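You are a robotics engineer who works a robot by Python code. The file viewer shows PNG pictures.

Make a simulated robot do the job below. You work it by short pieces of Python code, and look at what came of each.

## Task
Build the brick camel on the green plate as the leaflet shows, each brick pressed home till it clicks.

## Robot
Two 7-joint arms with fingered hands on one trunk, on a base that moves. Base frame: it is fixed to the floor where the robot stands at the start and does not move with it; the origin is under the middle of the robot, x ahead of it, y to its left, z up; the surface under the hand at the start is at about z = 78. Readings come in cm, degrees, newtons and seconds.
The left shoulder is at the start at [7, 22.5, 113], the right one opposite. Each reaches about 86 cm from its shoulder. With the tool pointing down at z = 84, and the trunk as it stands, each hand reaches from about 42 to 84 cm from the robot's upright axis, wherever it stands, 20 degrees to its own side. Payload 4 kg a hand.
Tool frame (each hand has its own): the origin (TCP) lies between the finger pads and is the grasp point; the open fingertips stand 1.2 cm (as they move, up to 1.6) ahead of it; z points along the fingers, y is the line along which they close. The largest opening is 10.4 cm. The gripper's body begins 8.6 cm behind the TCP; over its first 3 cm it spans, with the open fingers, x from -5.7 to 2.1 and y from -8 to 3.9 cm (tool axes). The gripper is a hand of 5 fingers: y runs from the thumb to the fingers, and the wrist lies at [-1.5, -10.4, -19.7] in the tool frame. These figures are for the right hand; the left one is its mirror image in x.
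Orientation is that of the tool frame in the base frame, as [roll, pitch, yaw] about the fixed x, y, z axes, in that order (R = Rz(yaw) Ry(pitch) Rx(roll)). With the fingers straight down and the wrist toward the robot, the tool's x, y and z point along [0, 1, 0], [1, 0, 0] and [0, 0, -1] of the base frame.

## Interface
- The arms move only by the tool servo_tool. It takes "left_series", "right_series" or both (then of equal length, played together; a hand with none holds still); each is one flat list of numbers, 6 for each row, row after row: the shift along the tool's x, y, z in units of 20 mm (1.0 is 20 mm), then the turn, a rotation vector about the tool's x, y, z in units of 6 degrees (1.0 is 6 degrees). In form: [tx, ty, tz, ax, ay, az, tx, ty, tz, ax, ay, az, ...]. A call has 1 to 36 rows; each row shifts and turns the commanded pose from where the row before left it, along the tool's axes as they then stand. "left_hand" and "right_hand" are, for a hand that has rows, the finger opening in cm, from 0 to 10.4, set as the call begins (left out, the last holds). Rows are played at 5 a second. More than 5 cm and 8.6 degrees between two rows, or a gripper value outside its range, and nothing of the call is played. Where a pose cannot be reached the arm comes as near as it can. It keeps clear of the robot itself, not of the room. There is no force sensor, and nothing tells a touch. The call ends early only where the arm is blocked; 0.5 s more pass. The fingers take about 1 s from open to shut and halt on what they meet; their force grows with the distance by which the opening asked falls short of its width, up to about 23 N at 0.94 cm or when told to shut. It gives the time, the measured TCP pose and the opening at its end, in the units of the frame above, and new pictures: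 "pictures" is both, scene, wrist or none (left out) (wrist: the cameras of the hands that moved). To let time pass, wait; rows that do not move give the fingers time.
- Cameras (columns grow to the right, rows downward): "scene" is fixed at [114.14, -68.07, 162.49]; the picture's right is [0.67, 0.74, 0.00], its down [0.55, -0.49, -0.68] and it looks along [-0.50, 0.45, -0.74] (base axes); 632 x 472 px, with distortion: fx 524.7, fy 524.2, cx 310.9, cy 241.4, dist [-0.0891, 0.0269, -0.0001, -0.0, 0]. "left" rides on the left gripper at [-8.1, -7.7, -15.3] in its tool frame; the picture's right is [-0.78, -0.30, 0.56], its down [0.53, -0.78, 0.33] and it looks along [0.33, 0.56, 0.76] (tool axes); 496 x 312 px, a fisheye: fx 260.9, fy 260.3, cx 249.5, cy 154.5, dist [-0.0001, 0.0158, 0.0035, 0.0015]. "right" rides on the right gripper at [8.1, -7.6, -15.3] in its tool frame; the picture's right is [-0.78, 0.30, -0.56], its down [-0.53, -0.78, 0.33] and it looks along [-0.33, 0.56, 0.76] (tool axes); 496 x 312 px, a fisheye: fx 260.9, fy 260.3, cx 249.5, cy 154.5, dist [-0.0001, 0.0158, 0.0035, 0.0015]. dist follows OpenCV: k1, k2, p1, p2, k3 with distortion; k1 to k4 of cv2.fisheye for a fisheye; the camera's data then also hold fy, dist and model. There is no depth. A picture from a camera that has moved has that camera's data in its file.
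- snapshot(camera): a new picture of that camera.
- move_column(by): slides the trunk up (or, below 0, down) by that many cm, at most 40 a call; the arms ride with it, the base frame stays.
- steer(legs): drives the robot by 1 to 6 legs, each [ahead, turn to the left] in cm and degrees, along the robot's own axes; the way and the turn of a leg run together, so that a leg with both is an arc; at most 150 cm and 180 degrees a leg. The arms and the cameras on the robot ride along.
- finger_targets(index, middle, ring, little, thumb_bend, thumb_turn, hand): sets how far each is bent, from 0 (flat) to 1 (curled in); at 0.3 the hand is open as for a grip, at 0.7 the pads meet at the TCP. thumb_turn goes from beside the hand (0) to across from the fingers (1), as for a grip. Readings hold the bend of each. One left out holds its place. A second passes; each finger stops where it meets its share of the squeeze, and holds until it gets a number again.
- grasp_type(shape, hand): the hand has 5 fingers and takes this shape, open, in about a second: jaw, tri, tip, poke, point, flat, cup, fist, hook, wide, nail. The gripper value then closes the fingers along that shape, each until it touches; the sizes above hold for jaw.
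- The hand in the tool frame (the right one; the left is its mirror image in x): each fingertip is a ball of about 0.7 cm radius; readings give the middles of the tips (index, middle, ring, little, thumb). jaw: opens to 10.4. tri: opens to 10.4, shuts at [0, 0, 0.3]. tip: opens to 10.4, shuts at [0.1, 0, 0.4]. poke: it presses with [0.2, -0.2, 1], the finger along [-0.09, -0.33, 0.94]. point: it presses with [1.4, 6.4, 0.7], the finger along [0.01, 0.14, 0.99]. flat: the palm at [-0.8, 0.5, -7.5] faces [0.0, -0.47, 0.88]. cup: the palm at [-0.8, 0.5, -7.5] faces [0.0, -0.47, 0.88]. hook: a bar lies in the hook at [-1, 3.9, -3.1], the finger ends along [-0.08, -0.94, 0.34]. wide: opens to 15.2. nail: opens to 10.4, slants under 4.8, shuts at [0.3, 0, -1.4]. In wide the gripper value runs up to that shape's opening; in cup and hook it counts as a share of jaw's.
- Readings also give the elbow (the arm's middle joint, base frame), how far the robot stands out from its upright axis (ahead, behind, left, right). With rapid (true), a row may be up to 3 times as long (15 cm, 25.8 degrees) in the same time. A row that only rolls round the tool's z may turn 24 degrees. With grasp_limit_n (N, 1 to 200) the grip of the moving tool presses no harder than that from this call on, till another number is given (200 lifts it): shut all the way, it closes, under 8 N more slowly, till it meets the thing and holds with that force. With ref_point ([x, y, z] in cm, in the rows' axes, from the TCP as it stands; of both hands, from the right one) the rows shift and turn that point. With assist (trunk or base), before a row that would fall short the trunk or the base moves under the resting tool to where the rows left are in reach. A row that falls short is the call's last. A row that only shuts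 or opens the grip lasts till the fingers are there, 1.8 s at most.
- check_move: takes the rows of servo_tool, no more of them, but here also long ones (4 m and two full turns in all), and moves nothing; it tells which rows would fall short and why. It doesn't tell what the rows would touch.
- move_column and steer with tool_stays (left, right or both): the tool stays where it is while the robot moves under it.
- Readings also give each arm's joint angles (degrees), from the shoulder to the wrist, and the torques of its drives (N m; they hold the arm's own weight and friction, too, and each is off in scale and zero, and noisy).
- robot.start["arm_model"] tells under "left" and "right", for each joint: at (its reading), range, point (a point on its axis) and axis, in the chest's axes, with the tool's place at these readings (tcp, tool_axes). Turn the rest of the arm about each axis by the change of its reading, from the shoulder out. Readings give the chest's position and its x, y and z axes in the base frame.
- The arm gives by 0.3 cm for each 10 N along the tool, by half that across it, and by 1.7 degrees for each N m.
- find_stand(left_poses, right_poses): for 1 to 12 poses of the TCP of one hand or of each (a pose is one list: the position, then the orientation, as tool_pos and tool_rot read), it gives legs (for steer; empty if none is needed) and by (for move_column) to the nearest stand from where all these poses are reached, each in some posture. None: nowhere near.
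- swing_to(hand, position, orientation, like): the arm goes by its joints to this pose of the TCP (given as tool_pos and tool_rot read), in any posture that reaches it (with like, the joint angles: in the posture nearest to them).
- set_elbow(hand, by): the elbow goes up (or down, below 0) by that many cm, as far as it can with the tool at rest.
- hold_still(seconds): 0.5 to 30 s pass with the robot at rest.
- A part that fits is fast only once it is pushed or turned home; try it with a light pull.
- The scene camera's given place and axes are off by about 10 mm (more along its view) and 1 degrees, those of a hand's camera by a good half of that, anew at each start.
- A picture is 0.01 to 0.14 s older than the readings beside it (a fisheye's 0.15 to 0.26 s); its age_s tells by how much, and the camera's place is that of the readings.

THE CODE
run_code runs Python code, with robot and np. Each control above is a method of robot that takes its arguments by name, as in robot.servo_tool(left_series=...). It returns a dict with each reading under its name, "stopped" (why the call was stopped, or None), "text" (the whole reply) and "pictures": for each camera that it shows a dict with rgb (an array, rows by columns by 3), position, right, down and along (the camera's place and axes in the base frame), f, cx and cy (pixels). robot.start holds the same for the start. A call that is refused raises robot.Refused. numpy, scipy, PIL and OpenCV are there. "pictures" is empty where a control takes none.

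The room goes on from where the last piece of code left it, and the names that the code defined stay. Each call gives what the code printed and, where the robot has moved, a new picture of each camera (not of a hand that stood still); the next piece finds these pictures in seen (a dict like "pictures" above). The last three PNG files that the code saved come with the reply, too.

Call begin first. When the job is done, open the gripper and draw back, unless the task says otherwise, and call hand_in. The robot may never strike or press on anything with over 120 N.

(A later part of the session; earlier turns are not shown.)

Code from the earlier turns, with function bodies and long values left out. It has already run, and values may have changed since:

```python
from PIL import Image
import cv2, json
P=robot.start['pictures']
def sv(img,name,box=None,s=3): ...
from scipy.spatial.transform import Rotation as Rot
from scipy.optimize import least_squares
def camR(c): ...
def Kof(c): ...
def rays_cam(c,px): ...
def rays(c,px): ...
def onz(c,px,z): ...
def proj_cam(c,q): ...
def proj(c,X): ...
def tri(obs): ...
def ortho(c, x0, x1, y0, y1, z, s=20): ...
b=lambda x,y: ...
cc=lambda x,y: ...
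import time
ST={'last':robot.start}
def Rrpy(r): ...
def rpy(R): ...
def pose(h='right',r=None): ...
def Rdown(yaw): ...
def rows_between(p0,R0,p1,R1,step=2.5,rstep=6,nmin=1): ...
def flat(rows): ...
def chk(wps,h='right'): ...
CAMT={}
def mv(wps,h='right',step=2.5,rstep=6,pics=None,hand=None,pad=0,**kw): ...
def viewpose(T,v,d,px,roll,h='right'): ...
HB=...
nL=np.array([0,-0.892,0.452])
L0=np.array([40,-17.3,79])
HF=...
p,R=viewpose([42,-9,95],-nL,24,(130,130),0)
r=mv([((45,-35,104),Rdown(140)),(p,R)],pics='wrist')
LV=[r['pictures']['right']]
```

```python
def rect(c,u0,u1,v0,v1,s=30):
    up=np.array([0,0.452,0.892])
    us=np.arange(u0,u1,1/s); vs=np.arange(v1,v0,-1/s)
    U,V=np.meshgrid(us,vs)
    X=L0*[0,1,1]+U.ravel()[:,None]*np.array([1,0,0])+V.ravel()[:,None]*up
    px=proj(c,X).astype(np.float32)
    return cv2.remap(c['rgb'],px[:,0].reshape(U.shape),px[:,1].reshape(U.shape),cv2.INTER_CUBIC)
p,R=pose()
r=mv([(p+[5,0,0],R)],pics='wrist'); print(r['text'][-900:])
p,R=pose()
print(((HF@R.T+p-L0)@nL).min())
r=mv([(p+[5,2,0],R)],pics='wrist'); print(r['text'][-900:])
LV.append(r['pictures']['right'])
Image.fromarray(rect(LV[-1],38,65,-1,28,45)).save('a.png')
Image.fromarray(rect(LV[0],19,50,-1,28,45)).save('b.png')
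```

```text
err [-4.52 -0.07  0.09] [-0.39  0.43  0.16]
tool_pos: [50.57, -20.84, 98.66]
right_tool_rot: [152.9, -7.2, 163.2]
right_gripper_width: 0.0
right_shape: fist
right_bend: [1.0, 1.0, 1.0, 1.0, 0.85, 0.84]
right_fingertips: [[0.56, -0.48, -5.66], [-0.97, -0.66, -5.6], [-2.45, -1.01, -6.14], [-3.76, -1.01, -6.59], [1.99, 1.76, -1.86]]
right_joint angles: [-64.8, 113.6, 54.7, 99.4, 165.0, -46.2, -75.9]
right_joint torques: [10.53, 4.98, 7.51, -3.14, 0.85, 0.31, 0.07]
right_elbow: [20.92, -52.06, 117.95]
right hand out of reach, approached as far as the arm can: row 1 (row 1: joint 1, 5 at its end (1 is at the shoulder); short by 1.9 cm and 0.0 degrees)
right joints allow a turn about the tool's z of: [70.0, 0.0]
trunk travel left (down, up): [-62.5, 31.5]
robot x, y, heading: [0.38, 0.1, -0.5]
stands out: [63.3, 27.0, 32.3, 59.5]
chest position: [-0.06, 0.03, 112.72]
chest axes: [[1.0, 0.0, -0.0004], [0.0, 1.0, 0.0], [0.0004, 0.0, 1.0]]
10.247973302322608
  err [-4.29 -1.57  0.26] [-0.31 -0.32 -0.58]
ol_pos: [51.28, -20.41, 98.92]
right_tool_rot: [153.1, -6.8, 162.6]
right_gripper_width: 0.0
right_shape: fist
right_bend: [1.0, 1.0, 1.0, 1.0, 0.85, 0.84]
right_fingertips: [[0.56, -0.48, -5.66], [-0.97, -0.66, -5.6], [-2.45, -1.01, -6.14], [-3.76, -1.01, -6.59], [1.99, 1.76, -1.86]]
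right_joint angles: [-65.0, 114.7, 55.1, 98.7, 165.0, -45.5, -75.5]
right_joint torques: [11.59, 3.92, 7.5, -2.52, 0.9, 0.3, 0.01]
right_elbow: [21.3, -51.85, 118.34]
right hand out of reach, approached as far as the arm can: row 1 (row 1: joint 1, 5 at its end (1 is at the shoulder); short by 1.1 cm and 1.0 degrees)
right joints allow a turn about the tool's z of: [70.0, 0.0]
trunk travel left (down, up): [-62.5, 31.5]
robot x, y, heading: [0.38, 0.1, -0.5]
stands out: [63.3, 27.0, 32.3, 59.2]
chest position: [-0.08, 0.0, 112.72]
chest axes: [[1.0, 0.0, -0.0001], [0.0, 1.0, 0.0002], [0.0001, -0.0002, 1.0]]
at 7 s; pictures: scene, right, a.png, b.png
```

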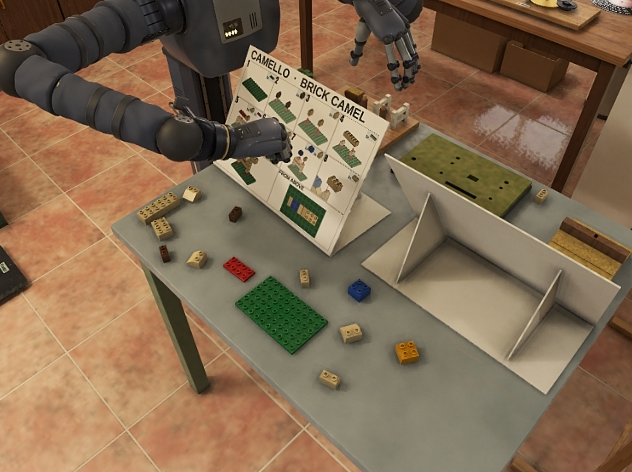

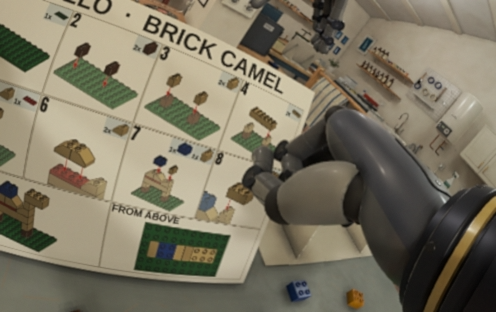

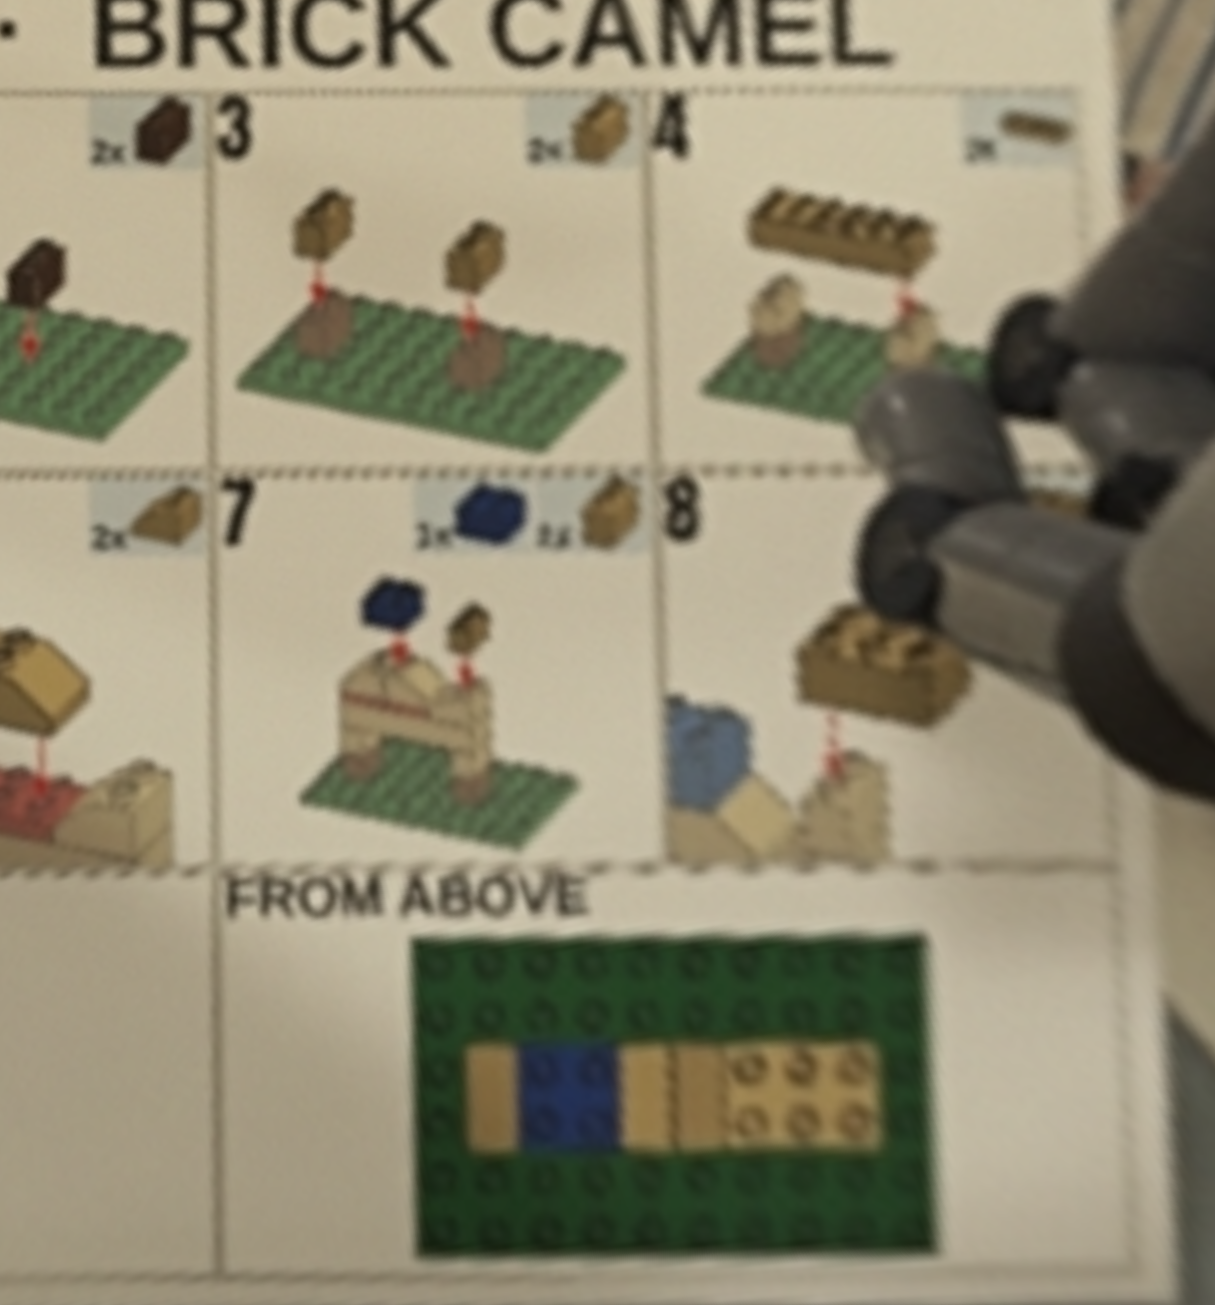

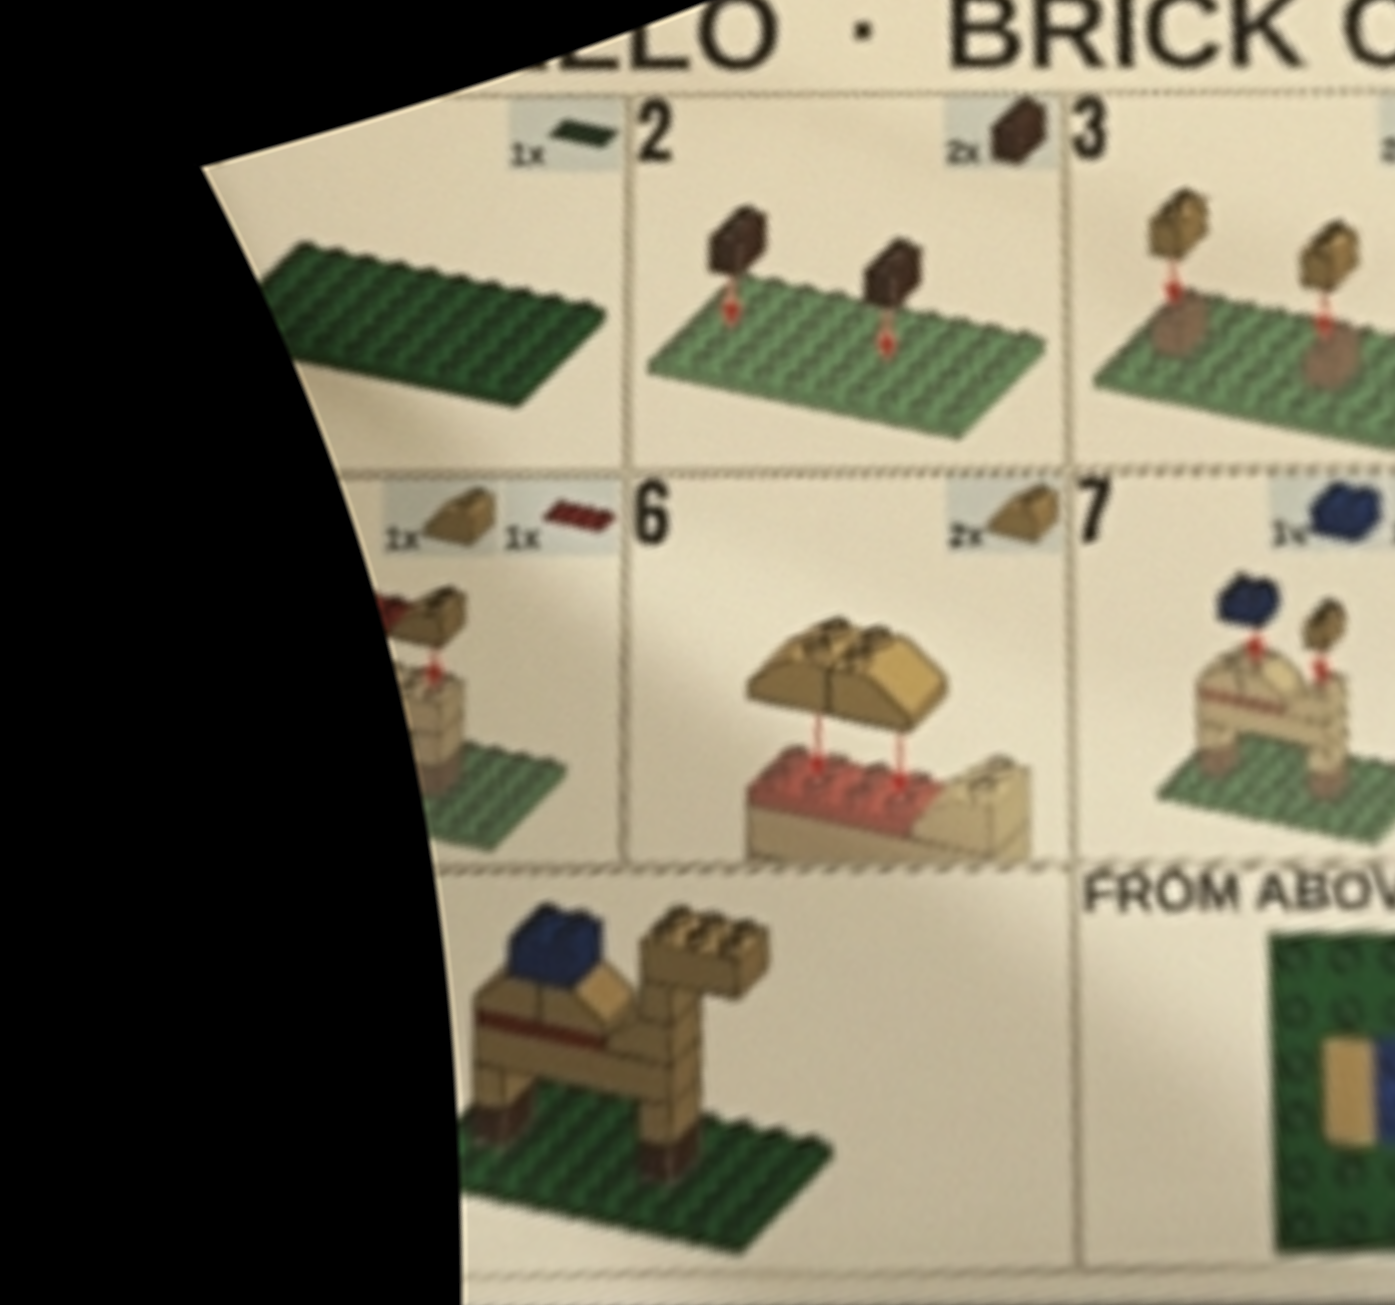

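```python
AM=robot.start['arm_model']
def fk(q,h='right',allp=False):
    m=AM[h]; R=np.eye(3); t=np.zeros(3); pts=[]
    for i in range(7):
        a=np.array(m['axis'][i]); a/=np.linalg.norm(a); pt=np.array(m['point'][i])
        pts.append(R@pt+t)
        Ri=Rot.from_rotvec(a*np.radians(q[i]-m['at'][i])).as_matrix()
        t=t+R@(pt-Ri@pt); R=R@Ri
    p=R@np.array(m['tcp'])+t; Rt=R@np.array(m['tool_axes']).T
    return (p,Rt,np.array(pts)) if allp else (p,Rt)
r=ST['last']; p,R=fk(r['right_joint angles']); print(p+r['chest position'],rpy(R),r['right_tool_pos'],r['right_tool_rot'])
r=mv([((45,-35,104),Rdown(140)),((40,-42,107),Rdown(100))],pics='wrist')
print(r['right_joint angles'])
print(chk([((60,10,114),Rdown(90)),((68,28,112),Rdown(70))],'left'))
r=mv([((58,5,114),Rdown(90)),((66,28,112),Rdown(70))],'left',pics='both')
print(r['text'])
sv(r['pictures']['left']['rgb'],'a.png',None,3)
sv(r['pictures']['scene']['rgb'],'b.png',(380,80,632,300),5)
```

```text
[ 51.16 -20.4   98.78] [153.1   -6.76 162.63] [51.28, -20.41, 98.92] [153.1, -6.8, 162.6]
[-15.1, 79.6, 50.7, 120.5, 89.3, -89.9, 14.3]
every row is in reach
left fingertips at the last pose, as now bent (base frame): [[73.2, 25.6, 111.5], [73.9, 27.1, 111.4], [74.6, 28.7, 111.8], [74.8, 30.2, 113.7], [62.5, 30.1, 111.7]]
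t: 12.9
left_tool_pos: [66.07, 28.11, 111.98]
left_tool_rot: [-180.0, 0.3, 69.9]
left_gripper_width: 10.34
left_shape: jaw
left_bend: [0.3, 0.3, 0.3, 0.3, 0.3, 0.97]
left_fingertips: [[-0.62, 5.79, 0.3], [1.11, 5.93, 0.43], [2.82, 6.02, 0.06], [4.29, 5.7, -1.91], [0.04, -5.94, 0.2]]
left_joint angles: [89.2, 40.3, -50.6, 71.6, 71.6, -89.5, 5.0]
left_joint torques: [17.86, 0.42, 5.12, 1.72, -0.1, 1.01, 0.18]
left_elbow: [32.97, 42.62, 113.95]
right_tool_pos: [40.26, -41.97, 107.02]
right_tool_rot: [-179.7, 0.1, 100.2]
right_gripper_width: 0.0
right_shape: fist
right_bend: [1.0, 1.0, 1.0, 1.0, 0.85, 0.84]
right_fingertips: [[0.58, -0.55, -5.81], [-0.97, -0.66, -5.6], [-2.45, -1.01, -6.14], [-3.76, -1.01, -6.59], [1.99, 1.76, -1.86]]
right_joint angles: [-16.8, 80.7, 52.3, 120.0, 90.1, -89.6, 14.2]
right_joint torques: [4.23, 12.51, 6.31, -3.17, -0.14, 0.9, 0.03]
right_elbow: [7.04, -54.97, 108.84]
left joints allow a turn about the tool's z of: [60.0, -120.0]
trunk travel left (down, up): [-62.5, 31.5]
robot x, y, heading: [0.38, 0.1, -0.5]
stands out: [73.8, 27.0, 50.4, 62.0]
chest position: [0.01, 0.03, 112.72]
chest axes: [[1.0, 0.0, 0.0001], [0.0, 1.0, -0.0001], [-0.0001, 0.0001, 1.0]]
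at 13 s; pictures: scene, right, left, a.png, b.png
```

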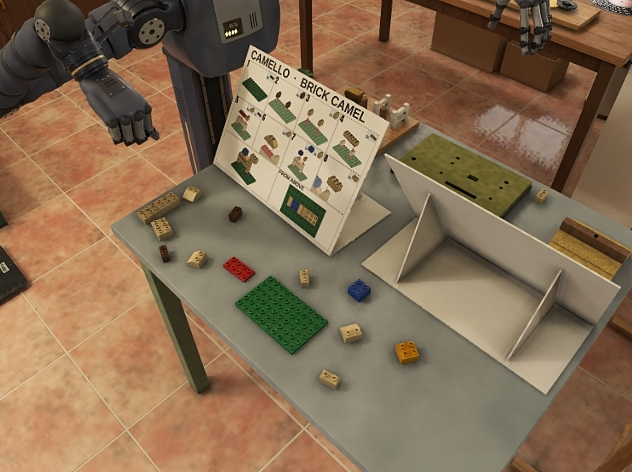

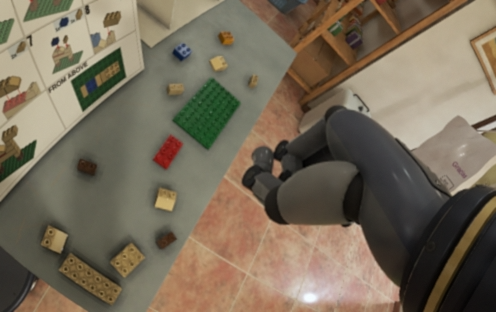

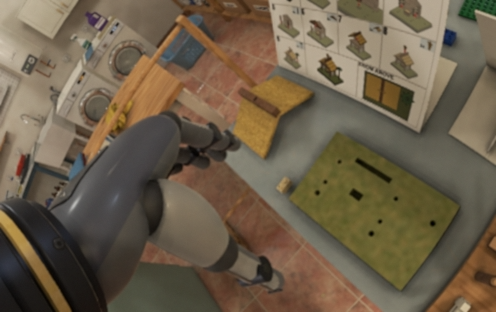

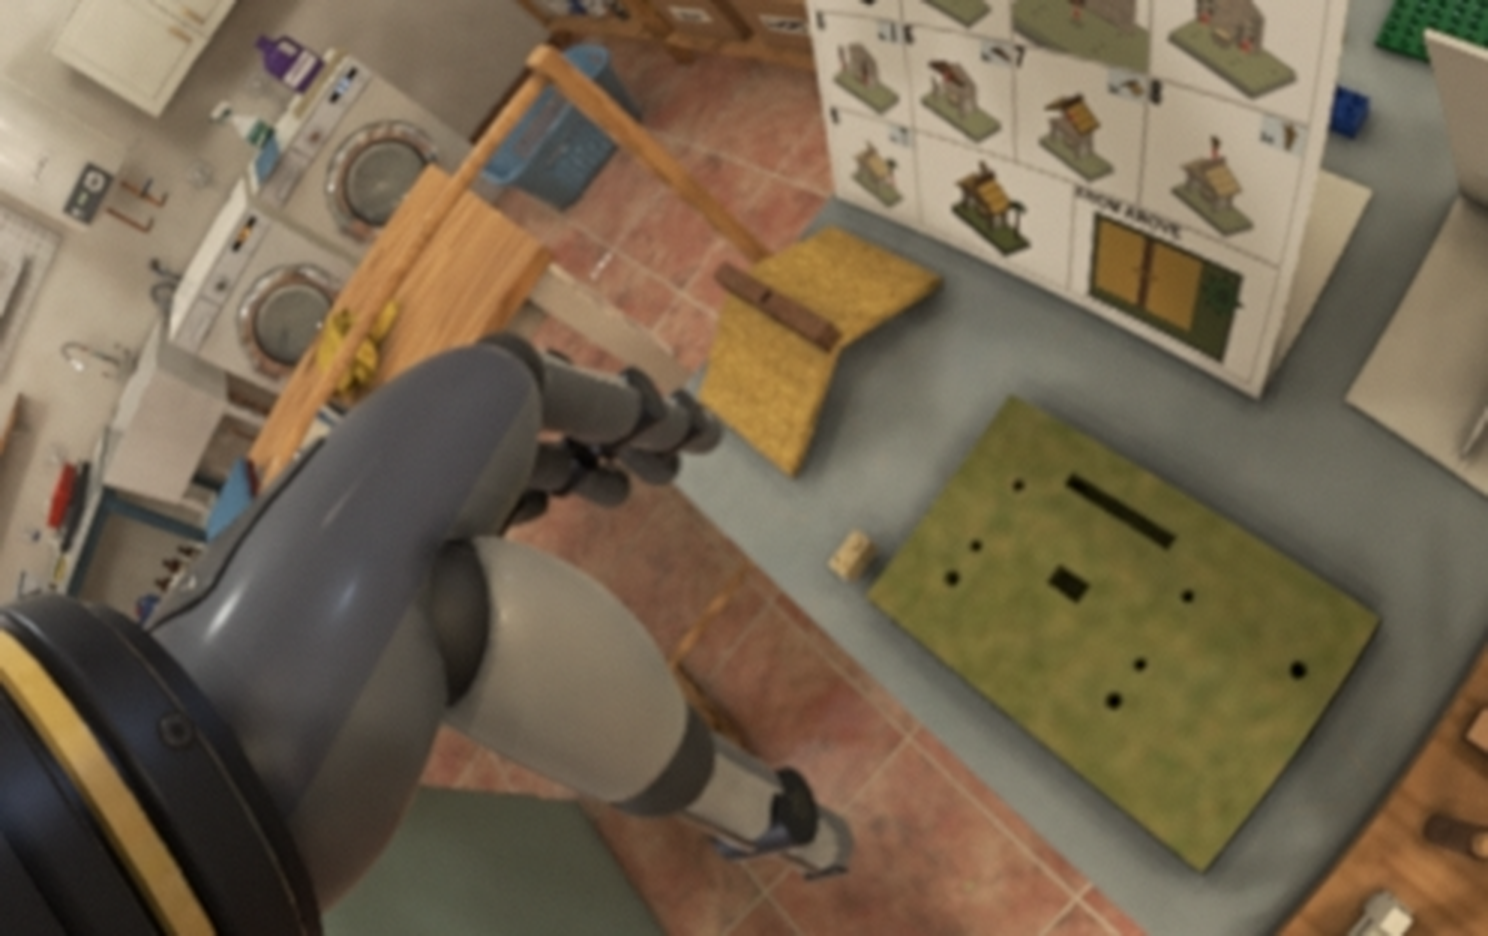

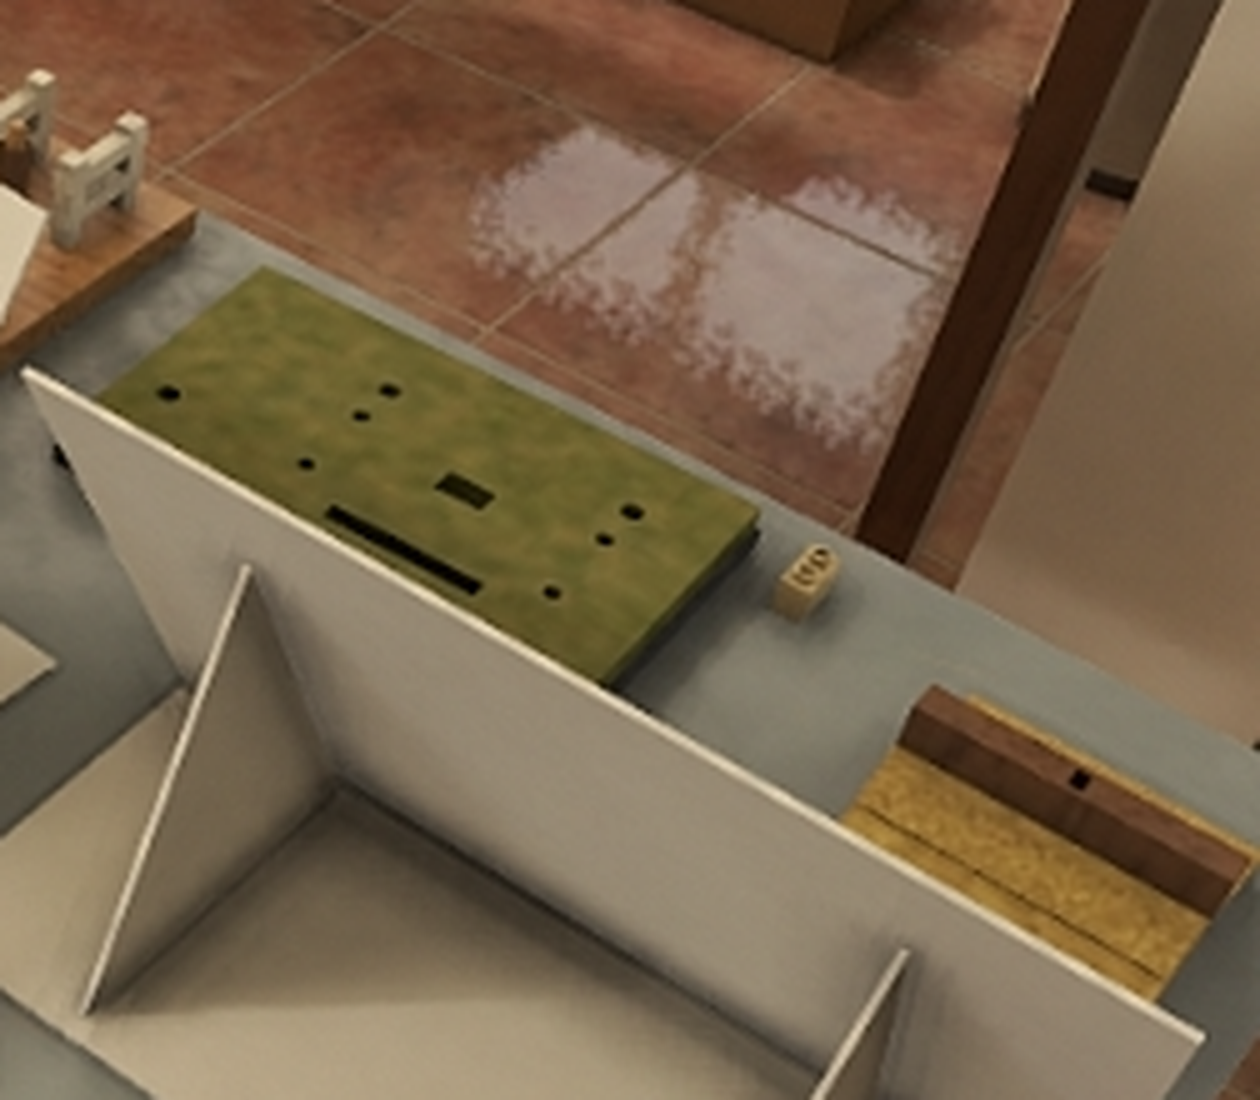

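```python
FL=[r['pictures']['left'],r['pictures']['scene']]
print('far brick',tri([(FL[0],(284,183)),(FL[1],(542.5,193))]))
r=mv([((45,45,114),Rdown(120)),((30,55,114),Rdown(150))],'left',pics='wrist'); FL.append(r['pictures']['left']); print(r['left_joint angles'])
r=mv([((25,-58,112),Rdown(40))],'right',pics='wrist'); FL.append(r['pictures']['right']); print(r['right_joint angles'])
def grid(im,x0,y1,s,step=25):
    im=im.copy()
    for x in range(int(np.ceil(x0/step))*step,int(x0+im.shape[1]/s),step):
        u=int((x-x0)*s); cv2.line(im,(u,0),(u,im.shape[0]),(255,255,0),1); cv2.putText(im,str(x),(u+2,12),0,0.45,(0,255,255),1)
    for y in range(int(np.floor(y1/step))*step,int(y1-im.shape[0]/s),-step):
        v=int((y1-y)*s); cv2.line(im,(0,v),(im.shape[1],v),(255,255,0),1); cv2.putText(im,str(y),(2,v-2),0,0.45,(0,255,255),1)
    return im
Image.fromarray(grid(ortho(FL[1],-150,150,-120,220,0,3),-150,220,3)).save('a.png')
Image.fromarray(grid(ortho(FL[2],-100,200,-50,220,0,3),-100,220,3)).save('b.png')
Image.fromarray(grid(ortho(FL[3],-100,200,-220,50,0,3),-100,50,3)).save('c.png')
```

```text
far brick [83.35 30.15 81.99]
  err [-0.28 -0.26 -0.09] [ 0.12 -0.19  0.1 ]
[77.1, 107.7, -36.8, 119.6, 77.2, -110.6, 63.4]
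[-57.5, 67.3, 110.3, 120.0, 71.4, -115.3, 40.2]
at 20 s; pictures: scene, right, left, a.png, b.png, c.png
```

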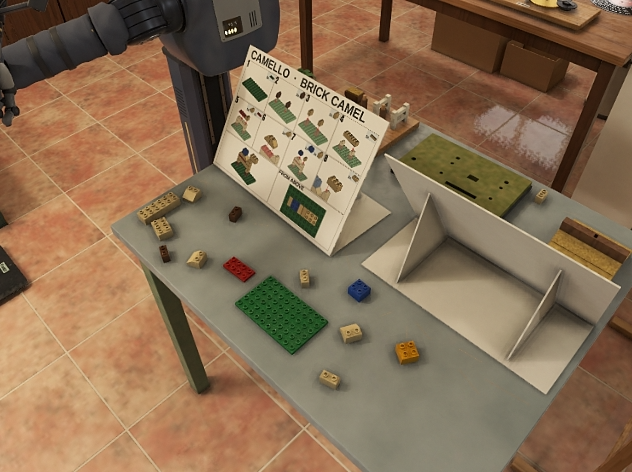

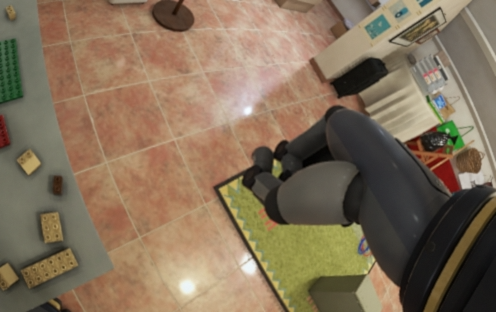

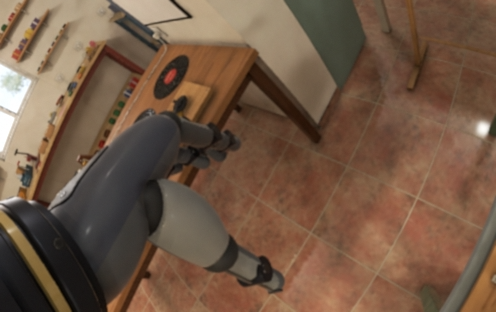

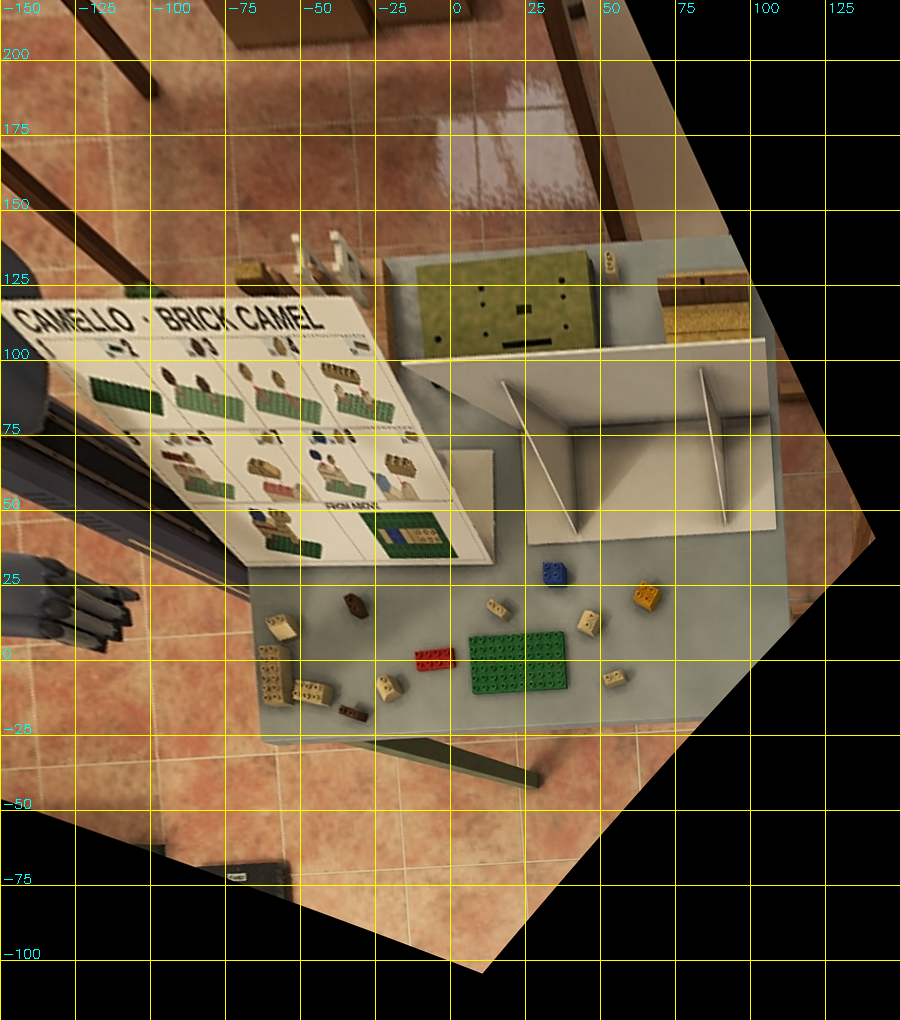

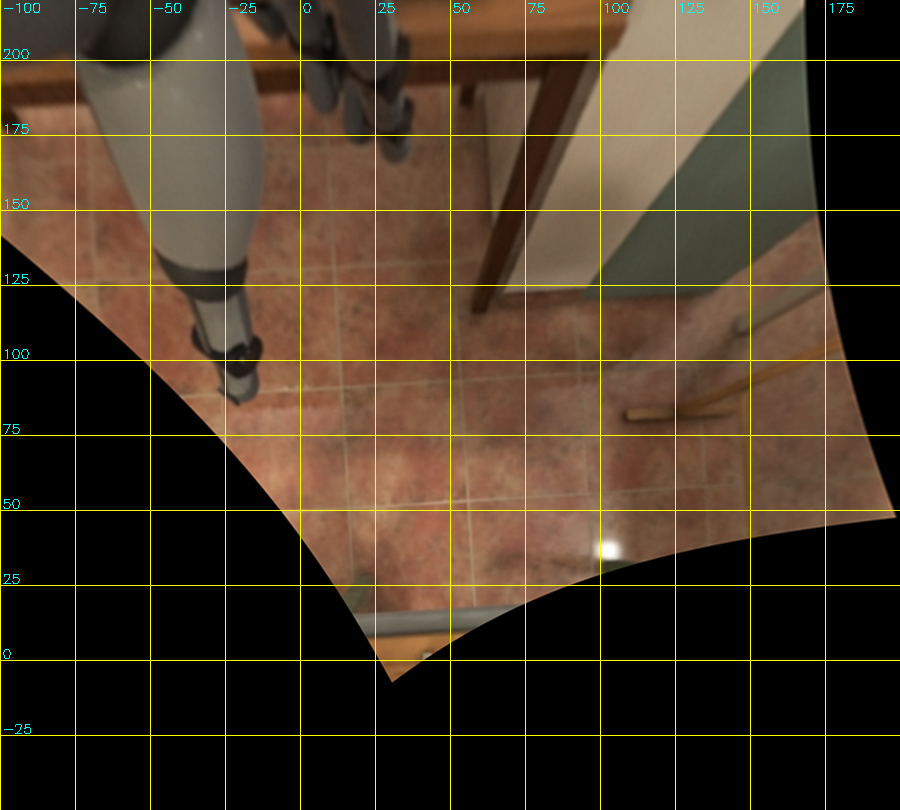

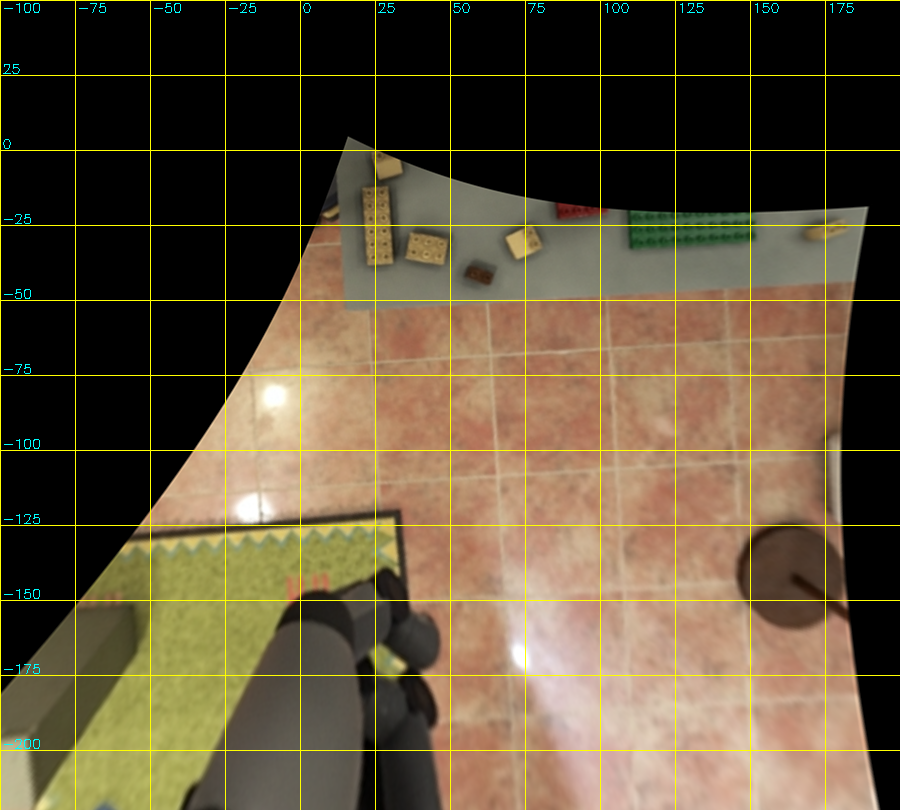

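```python
def Rz(a): return Rot.from_euler('z',a,degrees=True).as_matrix()
def ik(p,R,base,h='right',q0=None,w=0.3):
    # base=(x,y,heading,chest z)
    B=Rz(base[2]); pc=B.T@(np.array(p,float)-[base[0],base[1],base[3]]); Rc=B.T@R
    rg=np.array(AM[h]['range']); mid=rg.mean(1); hw=(rg[:,1]-rg[:,0])/2
    if q0 is None: q0=[20,40,30,80,60,-70,0]
    def f(q):
        a,A=fk(q,h)
        return np.r_[a-pc,20*Rot.from_matrix(A@Rc.T).as_rotvec(),w*((q-mid)/hw)**3]
    s=least_squares(f,np.clip(q0,rg[:,0]+1,rg[:,1]-1),bounds=(rg[:,0],rg[:,1]),max_nfev=40,xtol=1e-4,ftol=1e-4)
    e=np.linalg.norm(s.fun[:6]); m=np.minimum(s.x-rg[:,0],rg[:,1]-s.x).min()
    return s.x,e,m
t0=time.time()
for base in [(25,72,-30,120),(35,72,-45,120),(45,72,-45,120),(45,72,-20,120)]:
    for h in('left','right'):
        q,e,m=ik([83,30,80.5],Rdown(0),base,h); print(base,h,q.round(0),round(e,2),round(m))
print(time.time()-t0)
for zc in (115,125):
  for rel in [(50,-15),(55,0),(45,-35)]:
    out=[]
    for yaw in range(0,241,30):
        q,e,m=ik([rel[0],rel[1],82],Rdown(yaw),(0,0,0,zc)); out.append(round(m) if e<0.3 else -1)
    print(zc,rel,out)
```

```text
(25, 72, -30, 120) left [ 69. -14. -64.   8.  86. -44. -53.] 1.82 6
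(25, 72, -30, 120) right [ 69. -17. -64.   8.  17. -73.  96.] 0.87 6
(35, 72, -45, 120) left [ 52.  19. -59.  69.  55. -54.  -6.] 0.0 42
(35, 72, -45, 120) right [ 63. -14. -79.  39.  24. -87. 102.] 0.02 9
(45, 72, -45, 120) left [ 48.  17. -64.  83.  42. -58.  12.] 0.0 40
(45, 72, -45, 120) right [  55.    6.  -76.   77.   19. -103.  107.] 0.01 12
(45, 72, -20, 120) left [ 61. -16. -84.  50.  62. -46.  -4.] 0.01 7
(45, 72, -20, 120) right [  13.   -4.   -6.  102.  -39. -102.   63.] 0.0 13
1.2729175090789795
115 (50, -15) [-1, 3, 11, 24, 28, 37, 40, 34, 22]
115 (55, 0) [-1, 0, 9, 29, 45, 46, 45, 35, 18]
115 (45, -35) [7, 8, 17, 20, 29, 41, 39, 27, 17]
125 (50, -15) [2, 13, 24, 35, 38, 47, 48, 35, 25]
125 (55, 0) [6, 9, 23, 35, 41, 41, 40, 29, -1]
125 (45, -35) [14, 24, 29, 31, 39, 51, 42, 27, 19]
at 20 s; pictures: none, as the robot has not moved
```

```python
r=robot.move_column(by=13); ST['last']=r
print(r['chest position'],r['left_tool_pos'],r['right_tool_pos'])
print(chk([((-5,62,112),Rdown(200))],'left'))
print(chk([((-5,-62,108),Rdown(-20))],'right'))
```

```text
[0.02, 0.02, 125.81] [29.89, 54.74, 126.74] [24.81, -58.02, 125.01]
left hand would fall short: row 3, 4 (row 3: joint 2, 6 at its end (1 is at the shoulder); short by 2.2 cm and 3.0 degrees; another posture of the arm reaches the last pose; with assist the robot looks for a place from which the rows are in reach)
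left fingertips at the last pose, as now bent (base frame): [[-6.6, 67.6, 112.0], [-8.2, 67.1, 111.9], [-9.9, 66.6, 112.3], [-11.1, 65.8, 114.2], [-3.1, 56.4, 112.1]]
every row is in reach
right fingertips at the last pose, as now bent (base frame): [[-4.2, -61.8, 114.0], [-5.6, -61.0, 113.9], [-6.9, -60.2, 114.4], [-8.0, -59.8, 114.8], [-3.7, -64.4, 110.1]]
at 22 s; pictures: scene, right, left
```

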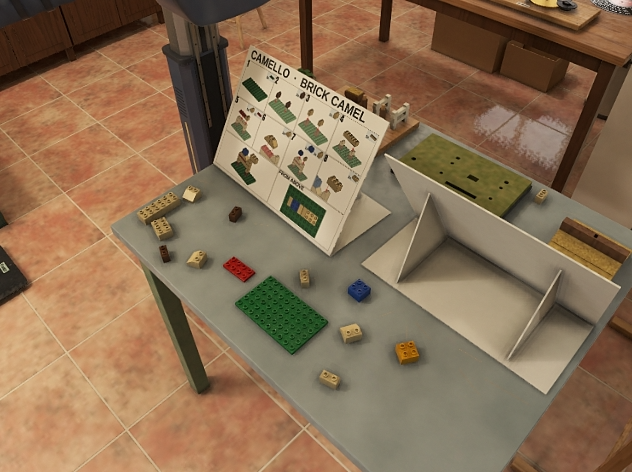

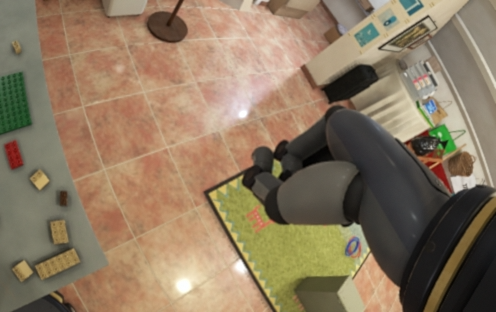

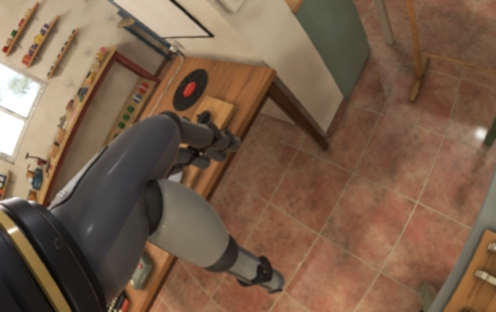

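```python
r=mv([((-5,-62,112),Rdown(-20))],'right',pics='wrist'); FL.append(r['pictures']['right']); print(r['right_joint angles'])
sv(FL[-1]['rgb'],'a.png',None,2)
Image.fromarray(grid(ortho(FL[-1],-150,100,-170,80,0,3),-150,80,3)).save('c.png')
```

```text
[-61.6, 19.6, 111.1, 128.4, 47.9, -111.6, 51.0]
at 25 s; pictures: scene, right, a.png, c.png
```

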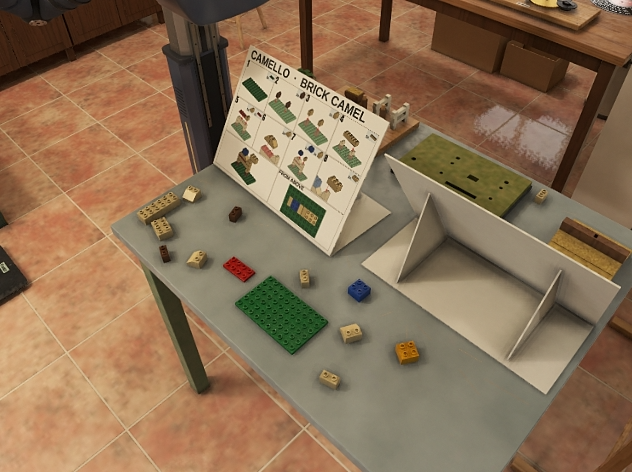

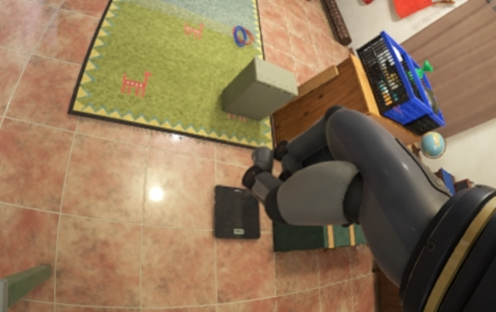

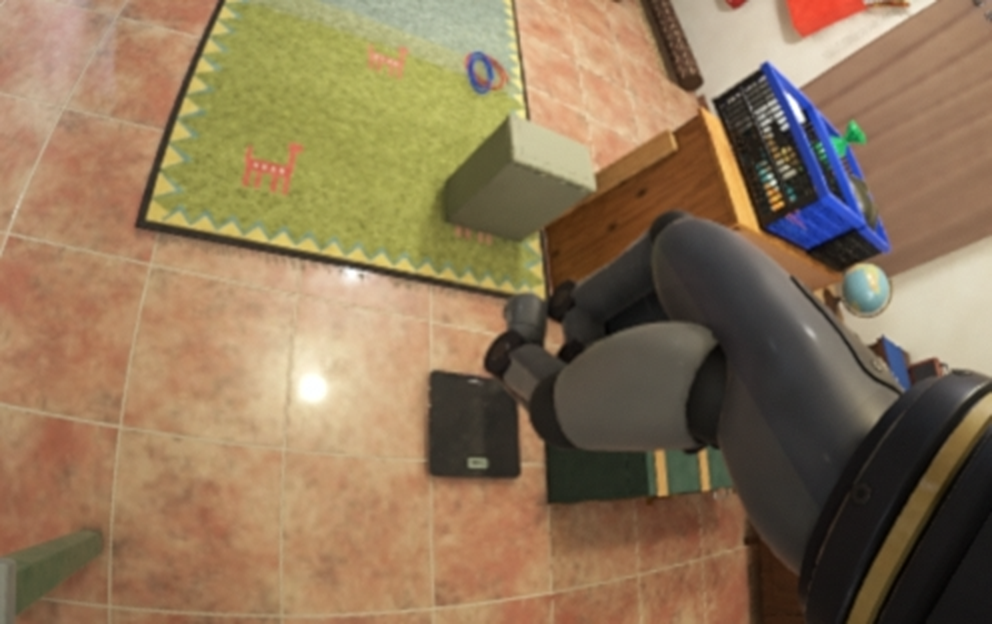

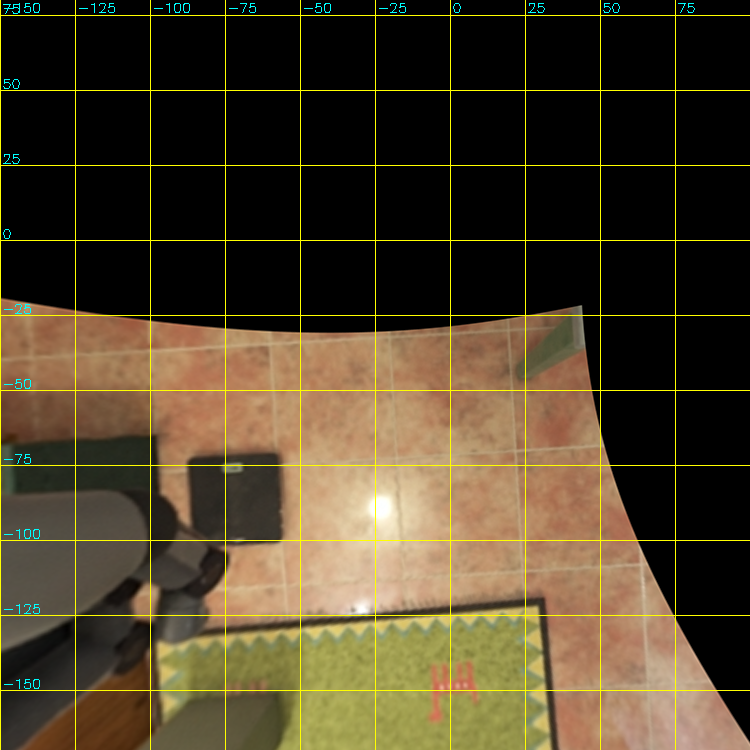

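```python
r=mv([((25,-55,116),Rdown(50)),((45,-24,118),Rdown(100))],'right'); print(r['right_joint angles'],r['right_elbow'])
r=mv([((42,38,121),Rdown(110)),((45,22,118),Rdown(80))],'left'); print(r['left_joint angles'],r['left_elbow'],r['stands out'])
def steer(legs):
    r=robot.steer(legs=legs); ST['last']=r
    print(r['stopped'],r['robot x, y, heading'],r['stands out'],r['chest position']); return r
r=steer([[-17,0]])
```

```text
err [ 0.1   0.03 -0.34] [-0.3  -0.05 -0.1 ]
[-45.6, 111.8, 65.4, 129.7, 83.8, -69.9, 53.1] [17.49, -52.55, 134.62]
[72.8, 59.5, -44.0, 130.5, 72.1, -97.8, 50.6] [24.68, 50.26, 122.08] [52.9, 27.0, 57.9, 59.7]
None [-17.29, -0.15, 0.1] [53.0, 27.0, 57.9, 59.7] [-17.06, 0.11, 126.15]
at 37 s; pictures: scene, right, left
```

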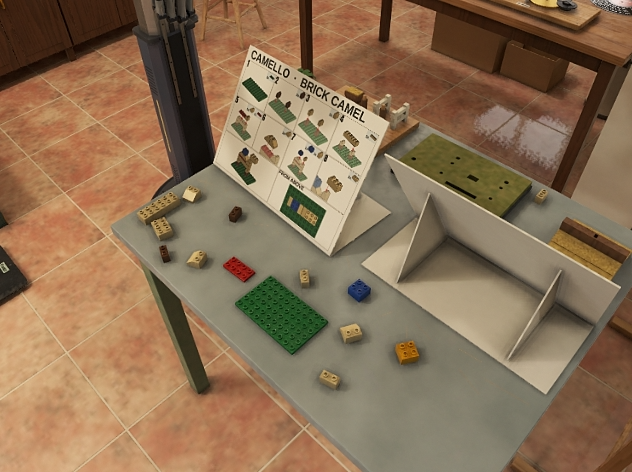

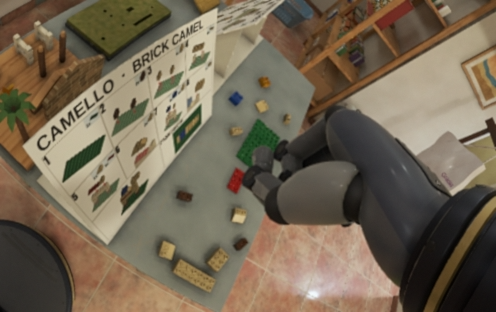

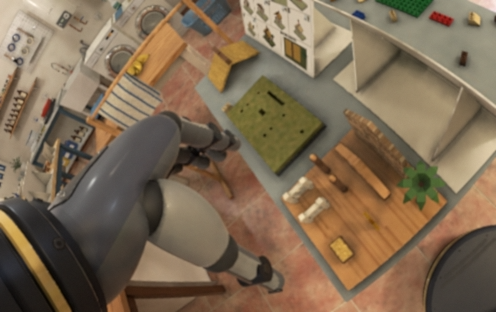

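```python
L=seen['left']
print('table corners',onz(L,[(346,300),(195,84)],79.3))
r=steer([[0,90],[50,0]])
```

```text
table corners [[ 18.07  31.21  79.3 ]
 [105.89  35.35  79.3 ]]
None [-16.86, 49.67, 89.4] [53.0, 27.0, 57.9, 59.7] [-17.07, 49.85, 126.01]
at 44 s; pictures: scene, right, left
```

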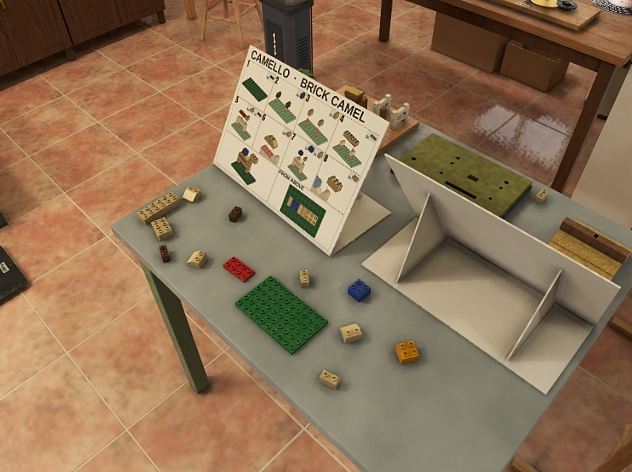

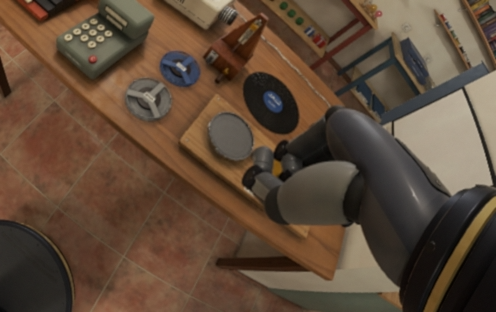

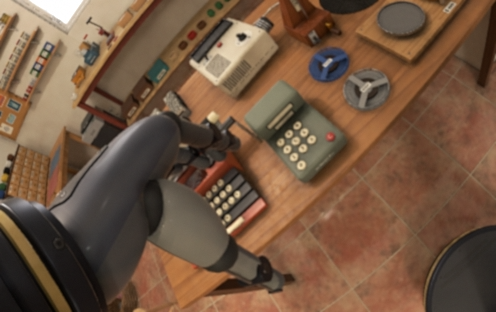

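```python
print(onz(seen['right'],[(331,281),(100,135)],76))
r=steer([[19.5,0],[0,-89]])
r=steer([[56,0]])
r=steer([[0,-45]])
```

```text
[[ 65.32 115.03  76.  ]
 [-14.01 106.17  76.  ]]
None [-17.03, 69.12, -0.8] [52.9, 27.0, 57.9, 59.6] [-16.94, 69.18, 126.03]
stopped in leg 1: the robot was blocked (the scanner: something stands in an arm's way); the commanded pose is now the measured one [34.52, 68.85, -0.5] [52.9, 27.0, 57.9, 59.7] [34.61, 68.68, 126.06]
stopped in leg 1: the robot was blocked (the scanner: something stands in an arm's way); the commanded pose is now the measured one [34.86, 68.85, -1.3] [52.9, 27.0, 57.9, 59.7] [34.61, 68.68, 126.06]
at 60 s; pictures: scene, right, left
```

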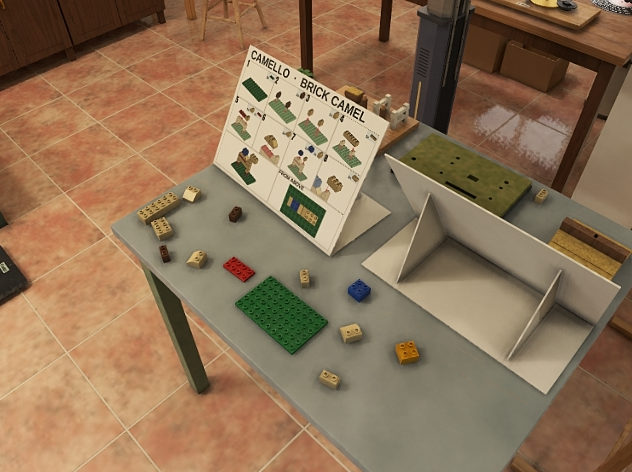

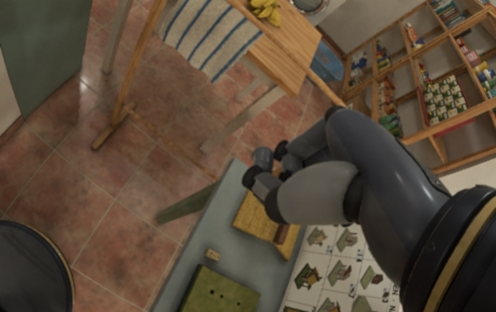

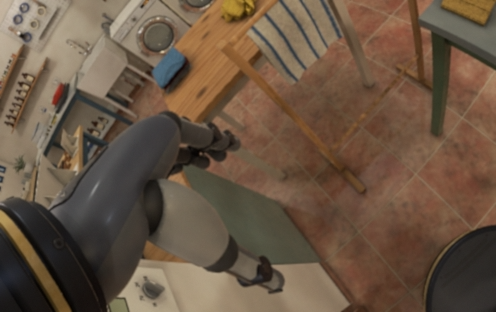

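```python
print(r['left_elbow'],r['left_tool_pos'],r['left_joint torques'])
r=steer([[-12,0]])
r=robot.set_elbow(hand='left',by=-12); ST['last']=r
print(r['stopped'],r['left_elbow'],r['left_joint angles'],r['stands out'])
r=mv([((72,70,118),Rdown(50))],'left'); print(r['left_joint angles'],r['left_elbow'],r['stands out'])
```

```text
[59.87, 118.54, 122.04] [80.09, 89.95, 117.87] [11.4, 2.45, 5.42, -1.06, -0.55, 0.6, 0.15]
None [22.9, 68.63, -1.0] [53.0, 27.0, 57.9, 59.7] [22.89, 69.01, 126.0]
None [51.76, 114.19, 114.84] [57.4, 45.3, -22.6, 130.4, 63.2, -114.3, 43.6] [53.0, 27.0, 53.3, 59.7]
  err [-0.1  -0.15 -0.24] [ 0.22 -0.05 -0.1 ]
[75.0, 24.0, -50.7, 112.9, 63.9, -96.7, 35.3] [60.74, 102.64, 119.48] [57.2, 27.0, 42.0, 59.8]
at 65 s; pictures: scene, right, left
```

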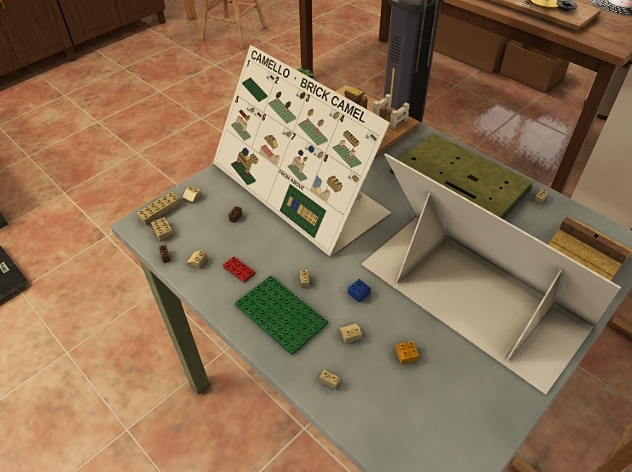

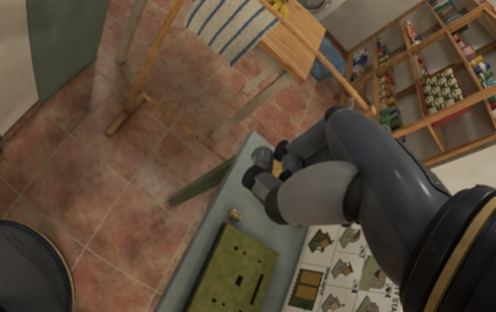

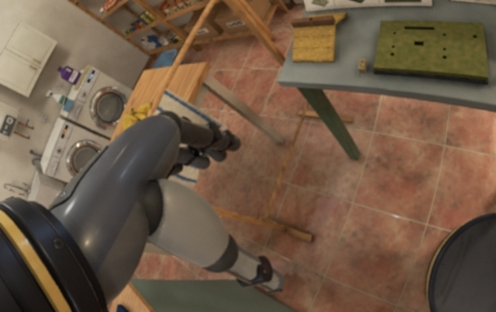

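```python
r=steer([[18,0],[0,-45]])
print(r['left_tool_pos'],r['left_tool_rot'],r['right_tool_pos'],r['right_tool_rot'])
```

```text
None [41.0, 68.69, -46.0] [57.2, 27.0, 42.1, 59.6] [40.79, 68.7, 126.26]
[76.29, 34.74, 117.66] [179.9, 0.0, 5.3] [55.18, 19.69, 117.6] [180.0, 0.3, 53.9]
at 69 s; pictures: scene, right, left
```

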